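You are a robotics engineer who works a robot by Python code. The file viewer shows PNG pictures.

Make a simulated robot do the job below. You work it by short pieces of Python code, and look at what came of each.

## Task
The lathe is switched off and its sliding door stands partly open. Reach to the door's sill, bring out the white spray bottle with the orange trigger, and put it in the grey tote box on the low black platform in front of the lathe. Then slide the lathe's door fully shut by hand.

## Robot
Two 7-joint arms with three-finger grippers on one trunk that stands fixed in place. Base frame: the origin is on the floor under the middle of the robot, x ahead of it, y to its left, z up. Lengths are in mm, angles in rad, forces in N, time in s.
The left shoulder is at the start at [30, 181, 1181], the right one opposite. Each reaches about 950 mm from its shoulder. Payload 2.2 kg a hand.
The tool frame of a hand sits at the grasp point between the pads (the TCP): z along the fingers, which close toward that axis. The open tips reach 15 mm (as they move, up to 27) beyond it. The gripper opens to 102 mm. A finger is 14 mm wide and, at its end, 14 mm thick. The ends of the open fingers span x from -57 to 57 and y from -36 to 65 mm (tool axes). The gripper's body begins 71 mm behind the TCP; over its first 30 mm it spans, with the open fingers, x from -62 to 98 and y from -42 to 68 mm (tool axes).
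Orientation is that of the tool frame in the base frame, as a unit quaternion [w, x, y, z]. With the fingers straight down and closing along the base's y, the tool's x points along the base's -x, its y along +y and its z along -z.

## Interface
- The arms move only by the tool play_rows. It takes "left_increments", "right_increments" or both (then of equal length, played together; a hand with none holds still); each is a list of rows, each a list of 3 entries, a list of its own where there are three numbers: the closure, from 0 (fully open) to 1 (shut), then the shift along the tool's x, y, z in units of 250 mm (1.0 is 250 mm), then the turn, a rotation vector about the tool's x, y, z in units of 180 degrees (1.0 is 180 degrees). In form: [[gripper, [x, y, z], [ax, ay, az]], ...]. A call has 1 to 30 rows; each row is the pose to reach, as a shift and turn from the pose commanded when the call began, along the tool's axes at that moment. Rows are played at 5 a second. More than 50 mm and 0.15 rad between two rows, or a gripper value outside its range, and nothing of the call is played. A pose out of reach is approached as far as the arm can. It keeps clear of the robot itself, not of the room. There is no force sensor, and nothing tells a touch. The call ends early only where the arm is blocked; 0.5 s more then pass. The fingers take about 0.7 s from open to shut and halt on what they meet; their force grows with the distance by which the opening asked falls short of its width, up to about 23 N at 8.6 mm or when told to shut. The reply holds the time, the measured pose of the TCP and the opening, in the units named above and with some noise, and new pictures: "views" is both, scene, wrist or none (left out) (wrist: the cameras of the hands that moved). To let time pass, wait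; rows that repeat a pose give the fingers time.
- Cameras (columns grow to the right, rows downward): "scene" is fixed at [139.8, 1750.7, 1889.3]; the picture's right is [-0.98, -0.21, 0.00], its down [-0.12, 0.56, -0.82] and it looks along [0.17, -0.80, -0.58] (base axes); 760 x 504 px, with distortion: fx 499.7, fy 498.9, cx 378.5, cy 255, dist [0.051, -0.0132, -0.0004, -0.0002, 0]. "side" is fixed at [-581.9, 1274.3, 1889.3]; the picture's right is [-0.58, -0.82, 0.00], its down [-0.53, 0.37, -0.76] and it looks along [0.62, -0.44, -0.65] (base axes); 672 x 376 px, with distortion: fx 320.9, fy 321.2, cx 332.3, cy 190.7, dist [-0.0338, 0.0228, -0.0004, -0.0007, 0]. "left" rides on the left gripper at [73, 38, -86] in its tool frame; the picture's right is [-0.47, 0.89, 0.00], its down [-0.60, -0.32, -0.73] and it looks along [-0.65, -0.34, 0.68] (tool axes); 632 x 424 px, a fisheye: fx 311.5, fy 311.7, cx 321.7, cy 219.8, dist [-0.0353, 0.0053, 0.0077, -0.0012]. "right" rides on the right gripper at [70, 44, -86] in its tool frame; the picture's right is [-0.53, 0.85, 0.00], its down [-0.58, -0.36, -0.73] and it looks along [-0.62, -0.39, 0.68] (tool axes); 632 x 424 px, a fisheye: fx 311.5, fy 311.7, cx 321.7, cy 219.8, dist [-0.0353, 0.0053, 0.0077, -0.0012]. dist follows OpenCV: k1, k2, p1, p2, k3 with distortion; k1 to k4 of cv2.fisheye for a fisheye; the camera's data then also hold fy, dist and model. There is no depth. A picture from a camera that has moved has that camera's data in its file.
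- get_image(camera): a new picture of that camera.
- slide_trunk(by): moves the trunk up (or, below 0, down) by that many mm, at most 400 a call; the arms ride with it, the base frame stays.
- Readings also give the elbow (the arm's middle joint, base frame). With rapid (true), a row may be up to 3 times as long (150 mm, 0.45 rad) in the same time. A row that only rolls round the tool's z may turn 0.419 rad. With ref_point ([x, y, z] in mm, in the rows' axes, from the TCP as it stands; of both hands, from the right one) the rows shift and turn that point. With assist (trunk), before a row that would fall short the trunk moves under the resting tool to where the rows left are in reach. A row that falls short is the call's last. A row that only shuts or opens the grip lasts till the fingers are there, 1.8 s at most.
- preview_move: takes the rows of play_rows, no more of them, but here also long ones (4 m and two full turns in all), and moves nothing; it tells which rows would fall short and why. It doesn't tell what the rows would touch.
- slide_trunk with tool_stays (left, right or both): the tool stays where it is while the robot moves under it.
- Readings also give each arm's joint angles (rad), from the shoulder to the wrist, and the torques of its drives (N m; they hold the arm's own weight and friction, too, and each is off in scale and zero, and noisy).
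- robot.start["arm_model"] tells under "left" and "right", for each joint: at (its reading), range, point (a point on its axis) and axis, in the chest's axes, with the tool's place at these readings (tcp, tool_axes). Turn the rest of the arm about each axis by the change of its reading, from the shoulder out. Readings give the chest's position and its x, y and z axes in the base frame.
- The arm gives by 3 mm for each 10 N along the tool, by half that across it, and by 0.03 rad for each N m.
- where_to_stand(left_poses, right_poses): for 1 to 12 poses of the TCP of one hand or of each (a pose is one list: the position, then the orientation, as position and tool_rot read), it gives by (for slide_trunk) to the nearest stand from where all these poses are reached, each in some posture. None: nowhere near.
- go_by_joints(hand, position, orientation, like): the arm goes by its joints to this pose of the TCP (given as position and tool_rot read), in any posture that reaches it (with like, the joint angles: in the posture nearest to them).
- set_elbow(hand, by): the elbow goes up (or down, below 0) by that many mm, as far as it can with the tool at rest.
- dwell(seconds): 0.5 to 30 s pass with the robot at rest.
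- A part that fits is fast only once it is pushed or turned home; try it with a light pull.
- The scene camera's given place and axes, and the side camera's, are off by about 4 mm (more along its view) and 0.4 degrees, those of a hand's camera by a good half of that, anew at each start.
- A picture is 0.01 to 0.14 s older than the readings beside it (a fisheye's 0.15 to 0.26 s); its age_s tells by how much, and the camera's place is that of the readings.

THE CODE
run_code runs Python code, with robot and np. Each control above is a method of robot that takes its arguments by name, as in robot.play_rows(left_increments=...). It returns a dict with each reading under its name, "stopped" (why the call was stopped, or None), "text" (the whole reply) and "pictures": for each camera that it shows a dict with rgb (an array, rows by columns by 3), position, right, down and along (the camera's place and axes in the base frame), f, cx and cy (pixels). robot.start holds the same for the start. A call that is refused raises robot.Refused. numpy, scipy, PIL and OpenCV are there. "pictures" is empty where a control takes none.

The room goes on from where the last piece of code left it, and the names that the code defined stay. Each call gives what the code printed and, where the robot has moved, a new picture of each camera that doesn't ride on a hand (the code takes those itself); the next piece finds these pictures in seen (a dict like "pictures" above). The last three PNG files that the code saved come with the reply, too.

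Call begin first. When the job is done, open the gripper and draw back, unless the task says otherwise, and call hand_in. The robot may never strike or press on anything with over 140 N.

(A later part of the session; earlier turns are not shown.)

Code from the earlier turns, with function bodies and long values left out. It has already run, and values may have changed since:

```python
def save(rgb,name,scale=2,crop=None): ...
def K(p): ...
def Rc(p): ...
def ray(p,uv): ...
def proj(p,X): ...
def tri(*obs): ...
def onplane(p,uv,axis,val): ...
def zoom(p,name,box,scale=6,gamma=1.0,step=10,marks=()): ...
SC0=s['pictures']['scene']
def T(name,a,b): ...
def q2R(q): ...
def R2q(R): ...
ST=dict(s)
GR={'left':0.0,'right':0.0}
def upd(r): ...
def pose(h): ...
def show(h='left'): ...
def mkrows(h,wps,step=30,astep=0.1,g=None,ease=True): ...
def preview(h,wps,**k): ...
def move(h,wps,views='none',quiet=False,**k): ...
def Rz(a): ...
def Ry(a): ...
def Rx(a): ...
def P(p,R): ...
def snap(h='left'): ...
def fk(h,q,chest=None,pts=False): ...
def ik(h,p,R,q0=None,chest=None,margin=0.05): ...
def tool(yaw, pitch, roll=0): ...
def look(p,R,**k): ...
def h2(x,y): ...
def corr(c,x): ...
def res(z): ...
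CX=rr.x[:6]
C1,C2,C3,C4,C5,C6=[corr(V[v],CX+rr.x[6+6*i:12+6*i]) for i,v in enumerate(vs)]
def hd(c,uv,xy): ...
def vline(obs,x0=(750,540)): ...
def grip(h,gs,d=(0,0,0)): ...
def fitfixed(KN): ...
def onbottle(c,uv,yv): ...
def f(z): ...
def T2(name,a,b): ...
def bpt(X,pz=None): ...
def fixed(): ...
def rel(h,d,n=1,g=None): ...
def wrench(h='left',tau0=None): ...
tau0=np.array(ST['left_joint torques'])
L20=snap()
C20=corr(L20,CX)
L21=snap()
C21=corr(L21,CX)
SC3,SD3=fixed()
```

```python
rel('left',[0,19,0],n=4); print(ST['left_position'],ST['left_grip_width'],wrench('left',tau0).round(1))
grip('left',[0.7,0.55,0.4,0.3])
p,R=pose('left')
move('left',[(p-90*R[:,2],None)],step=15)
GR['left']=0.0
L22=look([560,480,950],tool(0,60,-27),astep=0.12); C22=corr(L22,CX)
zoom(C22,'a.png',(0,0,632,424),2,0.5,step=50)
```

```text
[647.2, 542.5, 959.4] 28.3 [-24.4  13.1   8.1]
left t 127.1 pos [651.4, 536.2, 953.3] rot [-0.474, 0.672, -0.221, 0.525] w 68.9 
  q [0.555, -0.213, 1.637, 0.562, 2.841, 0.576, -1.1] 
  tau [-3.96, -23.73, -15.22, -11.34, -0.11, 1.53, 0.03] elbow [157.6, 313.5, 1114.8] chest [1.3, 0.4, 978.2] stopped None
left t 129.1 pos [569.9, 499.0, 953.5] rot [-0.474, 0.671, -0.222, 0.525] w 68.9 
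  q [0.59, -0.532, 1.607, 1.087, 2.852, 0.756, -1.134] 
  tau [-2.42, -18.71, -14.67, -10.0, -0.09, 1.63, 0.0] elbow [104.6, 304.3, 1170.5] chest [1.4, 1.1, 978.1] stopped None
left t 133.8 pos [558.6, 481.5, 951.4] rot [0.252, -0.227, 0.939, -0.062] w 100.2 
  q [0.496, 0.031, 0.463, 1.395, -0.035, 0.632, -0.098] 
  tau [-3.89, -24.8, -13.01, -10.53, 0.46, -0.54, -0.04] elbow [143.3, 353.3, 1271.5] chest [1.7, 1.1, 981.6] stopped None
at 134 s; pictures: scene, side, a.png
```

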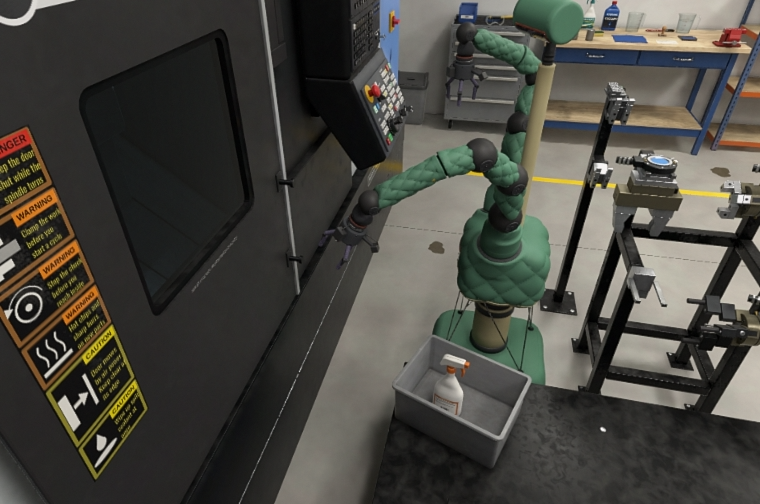

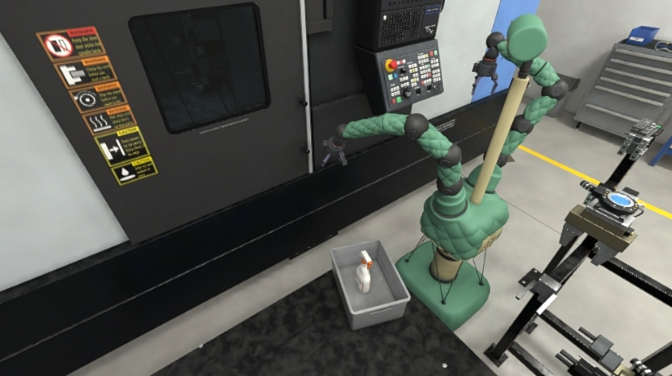

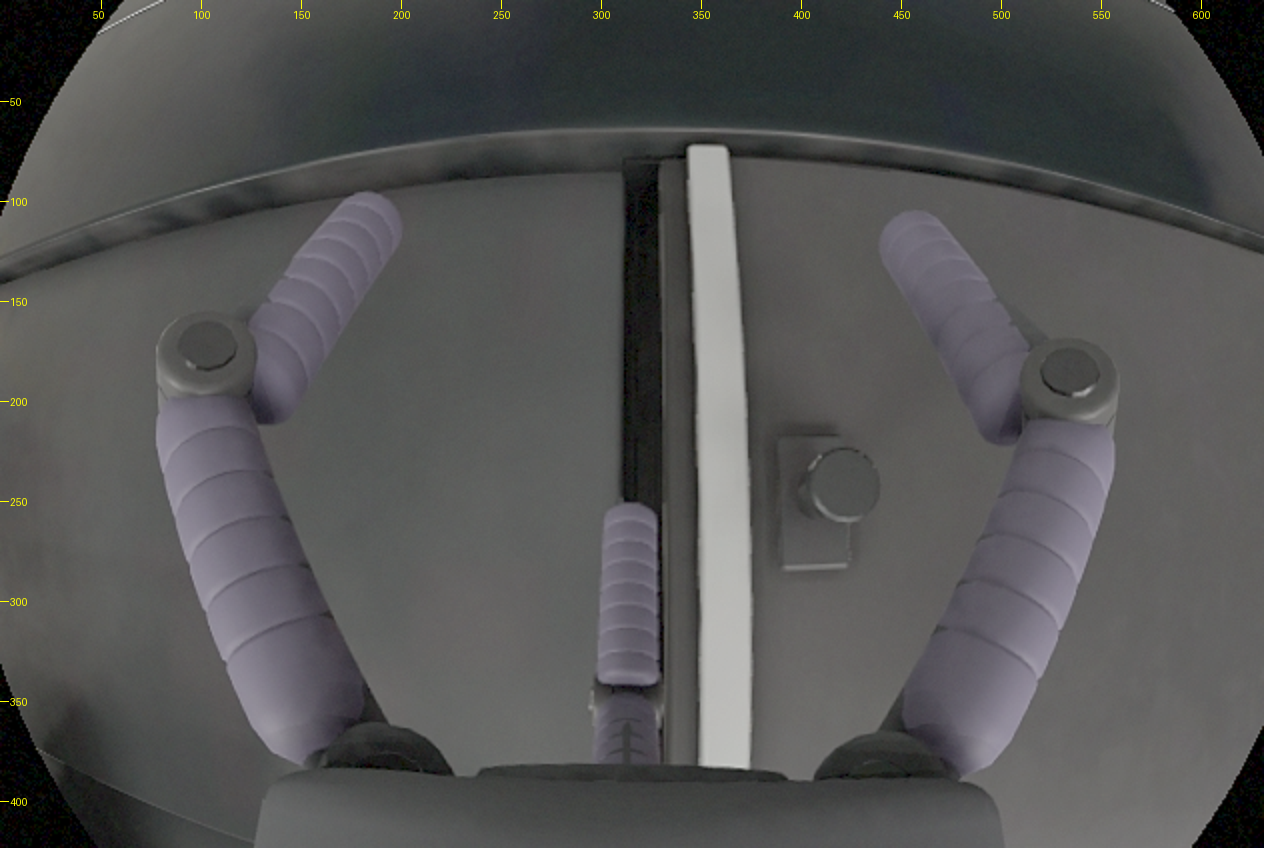

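```python
zoom(C22,'a.png',(280,55,400,160),8,0.35)
for uv,x in [((311,220),712),((330,220),701),((349,220),694),((374,220),694),((422,242),653)]: print(uv,onplane(C22,uv,0,x).round(1))
L23=look([520,490,1000],tool(0,5,-27),astep=0.1); C23=corr(L23,CX)
zoom(C23,'b.png',(0,0,632,424),2,0.5,step=50)
```

```text
(311, 220) [712.  470.7 924.8]
(330, 220) [701.  486.9 927.3]
(349, 220) [694. 502. 929.]
(374, 220) [694.  522.4 929. ]
(422, 242) [653.  548.8 953.7]
left t 137.4 pos [520.4, 489.4, 999.3] rot [0.656, -0.17, 0.718, -0.158] w 100.2 
  q [0.812, -0.639, 1.447, 1.187, 1.866, 0.827, -1.96] 
  tau [-2.12, -17.43, -14.16, -10.44, 1.08, 1.16, -0.06] elbow [61.9, 302.6, 1206.8] chest [1.3, 0.8, 981.6] stopped None
at 137 s; pictures: scene, side, a.png, b.png
```

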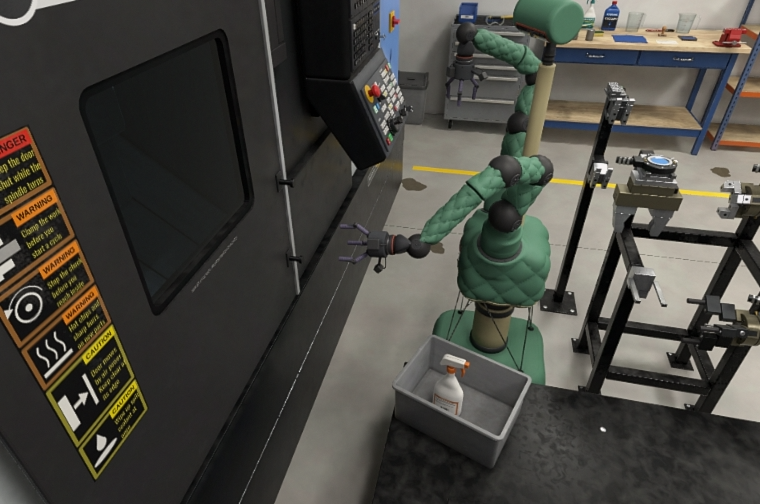

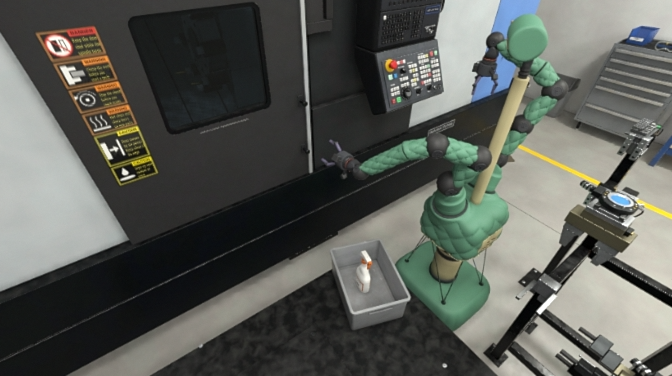

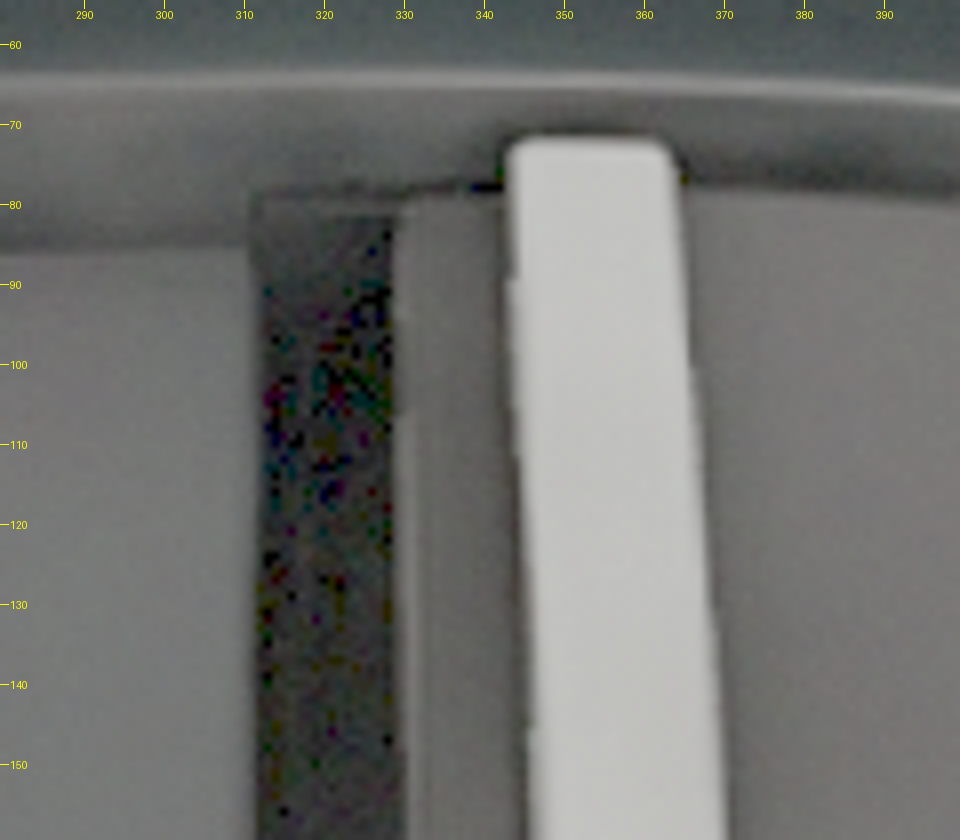

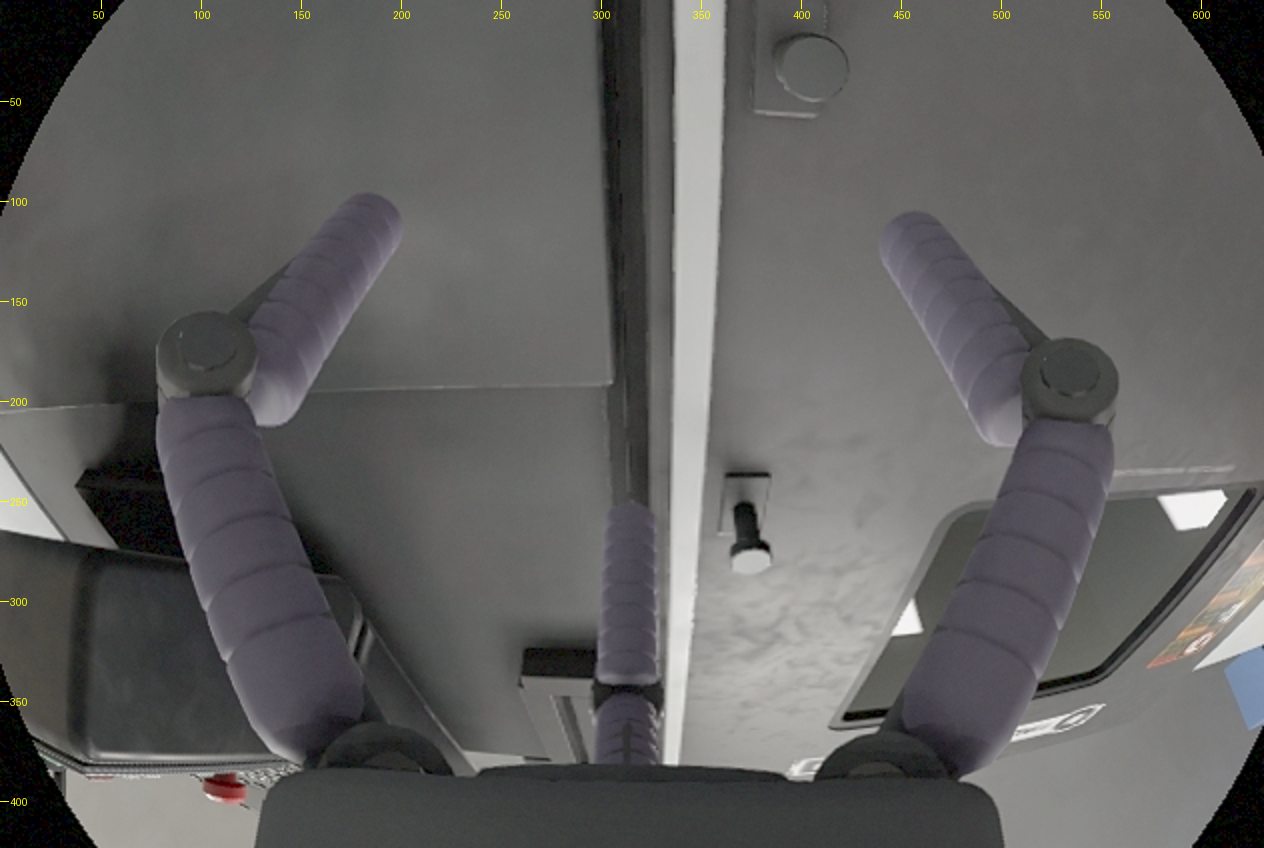

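```python
Rv=tool(-14,25,-27); cam=np.array([73,38,-86.])
pv=np.array([440,482,1230.])-Rv@cam; print(pv)
q,e,ea=ik('left',pv,Rv); print(q,e,ea,[x.round(0) for x in fk('left',q,pts=True)[2]])
L24=look(pv,Rv,astep=0.08); C24=corr(L24,CX)
zoom(C24,'a.png',(0,0,632,424),2,0.5,step=50)
zoom(C24,'b.png',(310,150,470,390),4,0.45)
```

```text
[ 549.2    454.034 1268.24 ]
[ 0.498 -0.355  0.77   0.86   0.615  0.961 -0.591] 0.0009431359564297658 1.110570634423467e-05 [array([ 29., 123., 826.]), array([ 28., 180., 983.]), array([ -29.,  211., 1159.]), array([  68.,  314., 1288.]), array([ 151.,  380., 1337.]), array([ 348.,  504., 1365.]), array([ 410.,  489., 1335.])]
left t 140.6 pos [549.7, 454.1, 1266.9] rot [0.503, -0.098, 0.838, -0.188] w 100.2 
  q [0.494, -0.281, 0.538, 1.073, 0.634, 0.908, -0.625] 
  tau [-2.38, -19.09, -12.16, -11.33, 1.53, -0.56, -0.09] elbow [58.2, 315.6, 1303.2] chest [1.4, 1.0, 981.6] stopped None
at 141 s; pictures: scene, side, a.png, b.png
```

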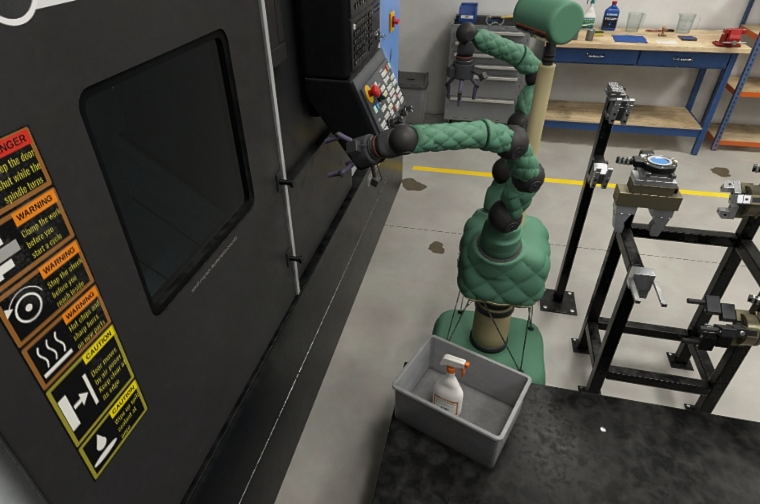

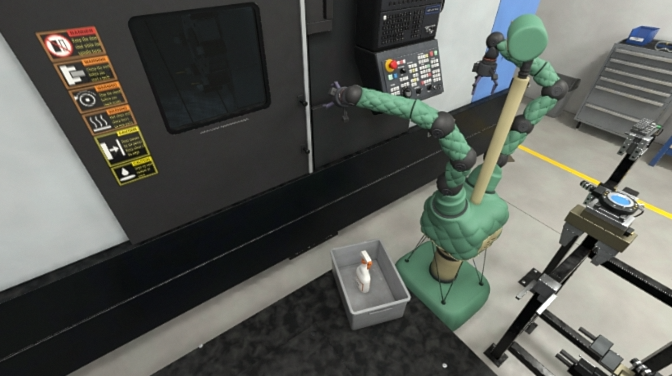

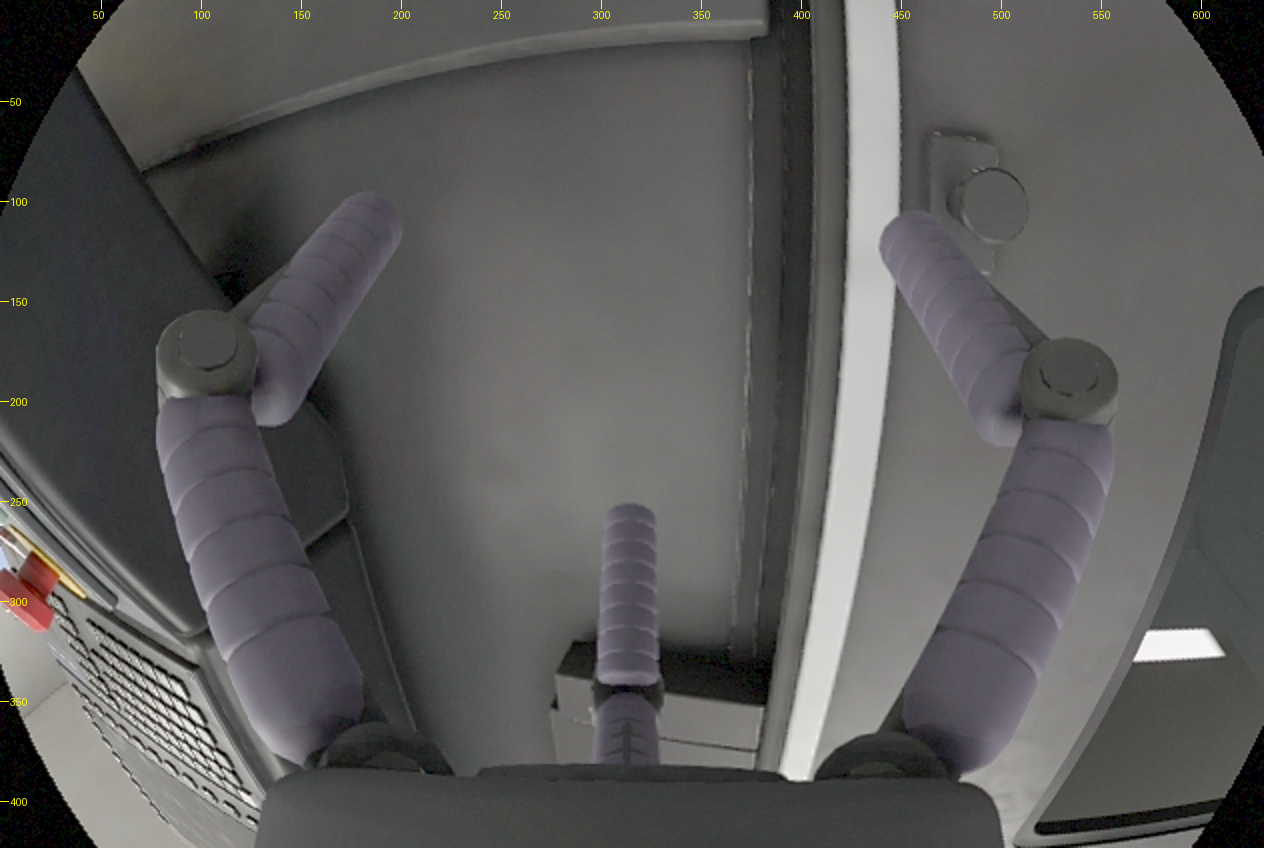

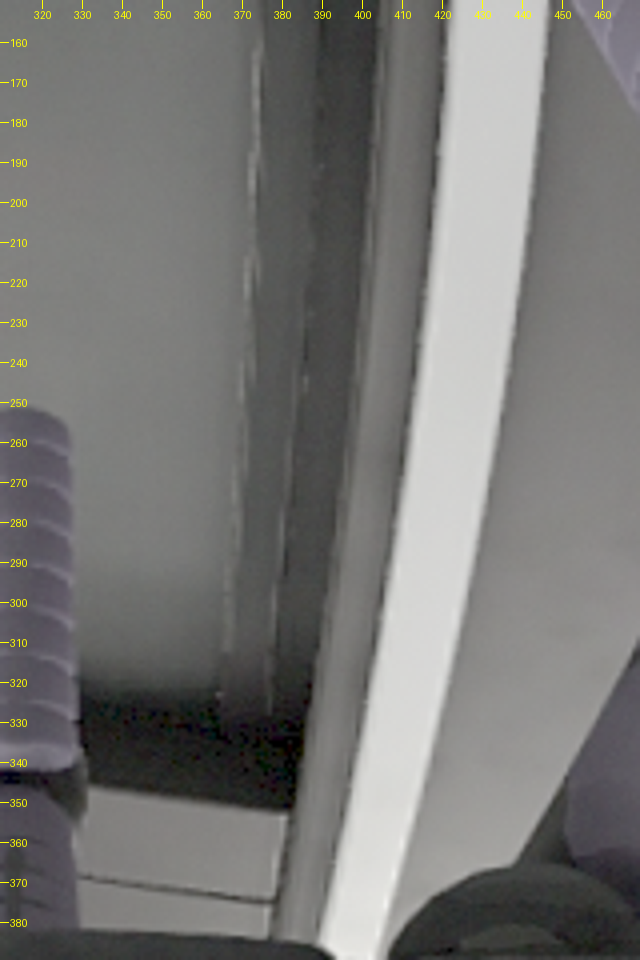

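```python
move('left',[([380,520,1180],tool(0,60,-27))],step=25)
upd(robot.dwell(seconds=3)); show(); show('right')
SC4,SD4=fixed()
zoom(SC4,'a.png',(385,310,555,475),5,0.8)
zoom(SD4,'b.png',(250,0,370,200),5,0.55)
print('upper peg now',tri((SC4,(292.5,182.5)),(SD4,(304.5,103.3))))
d=np.abs(np.asarray(SC4['rgb']).astype(int)-np.asarray(SC0['rgb']).astype(int)).max(2)
save(np.clip(d*3,0,255),'c.png',1.5)
```

```text
left t 143.0 pos [378.2, 519.7, 1179.1] rot [0.253, -0.226, 0.939, -0.06] w 100.2 
  q [0.661, -0.412, 0.464, 1.236, 0.08, 1.234, -0.288] 
  tau [-1.63, -14.77, -11.47, -11.52, 0.66, -0.39, -0.01] elbow [7.4, 288.0, 1322.4] chest [1.2, 0.9, 981.6] stopped None
left t 146.0 pos [378.2, 519.6, 1179.3] rot [0.253, -0.227, 0.939, -0.06] w 100.2 
  q [0.661, -0.41, 0.464, 1.236, 0.079, 1.234, -0.286] 
  tau [-1.13, -15.22, -11.38, -11.17, 0.75, -0.45, -0.04] elbow [7.4, 288.0, 1322.4] chest [2.0, 0.1, 979.7] stopped None
right t 146.0 pos [248.3, -230.8, 1248.7] rot [-0.002, 0.001, 1.0, 0.0] w 100.0 
  q [-0.517, -0.169, -0.278, 1.789, -0.328, 1.96, 0.415] 
  tau [-2.24, 1.84, -4.82, -6.94, 0.04, -0.06, -0.16] elbow [-38.5, -343.0, 1312.6] chest [2.0, 0.1, 979.7] stopped None
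upper peg now (array([ 654.257,  551.084, 1223.247]), [1.5, 1.5])
at 146 s; pictures: scene, side, a.png, b.png, c.png
```

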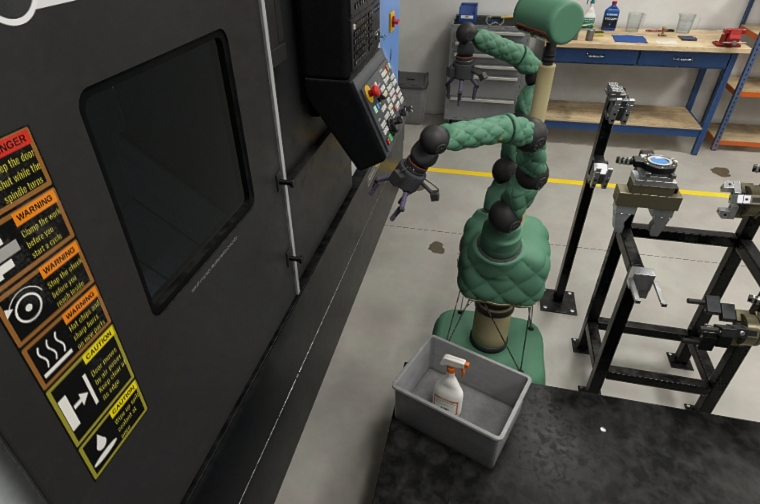

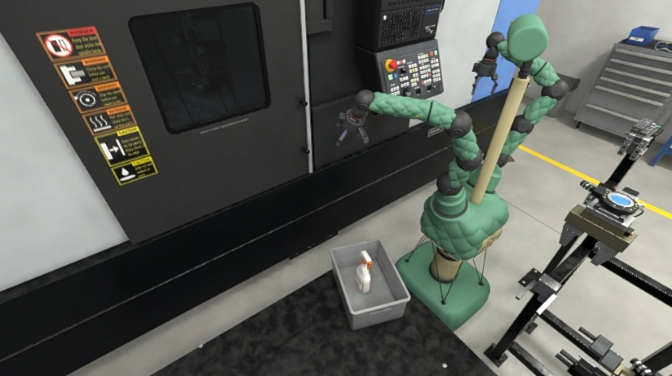

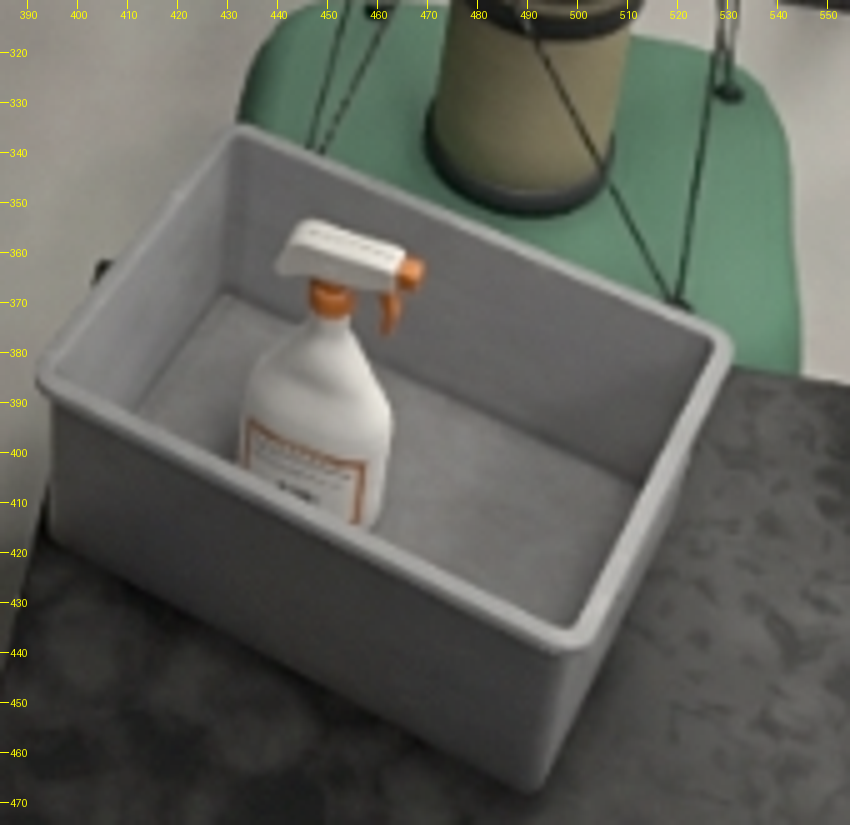

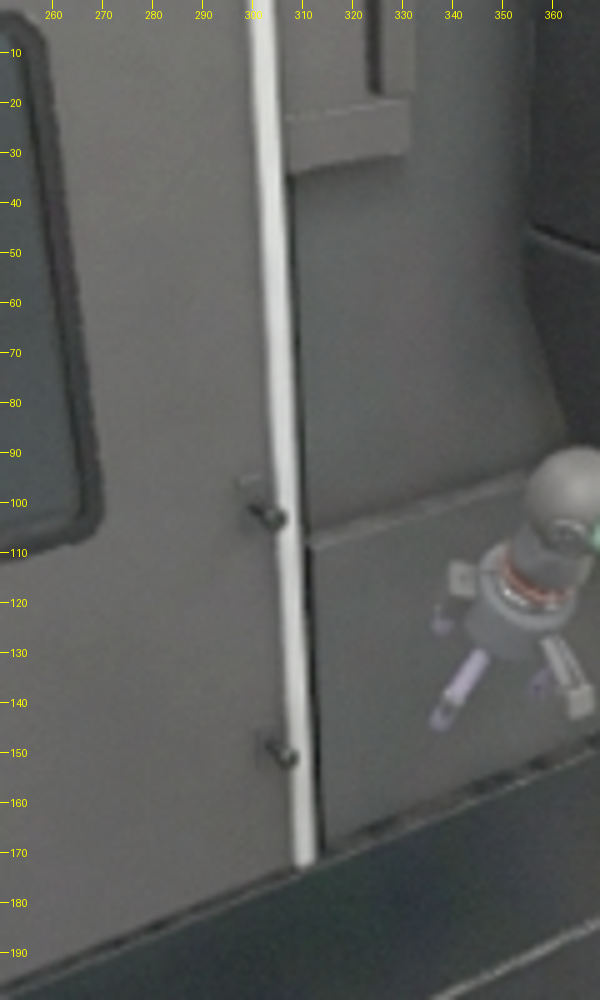

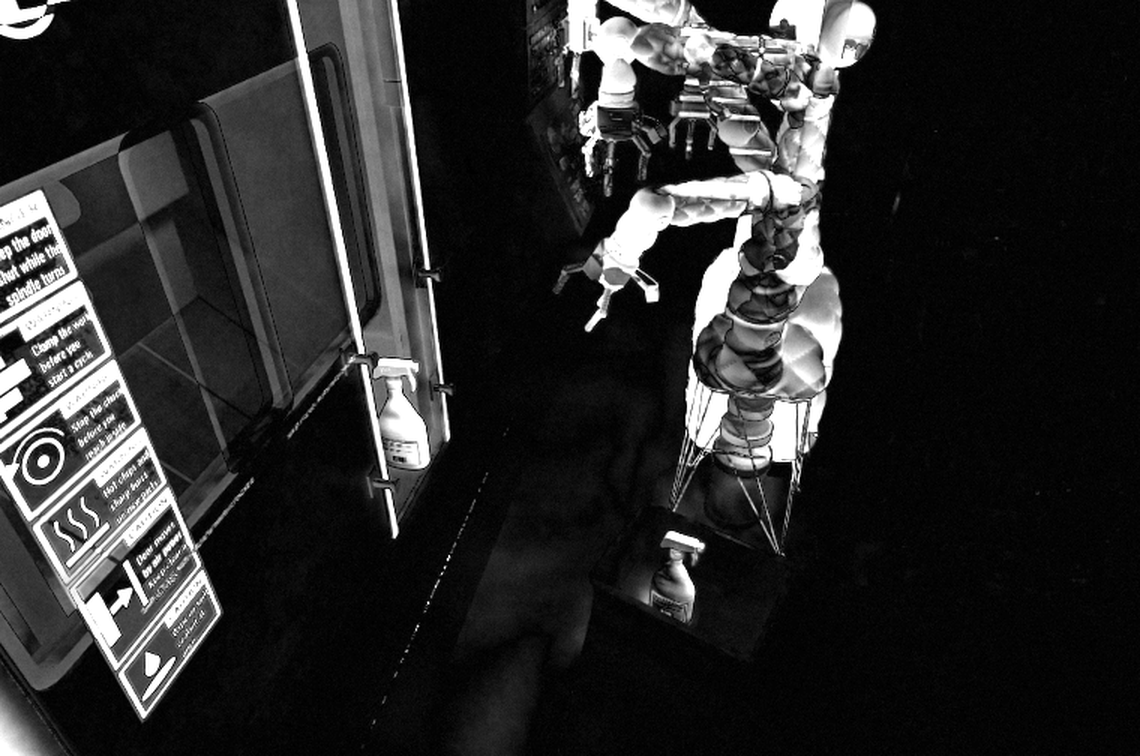

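Request:
hand_in()

```text
Handed in.
```

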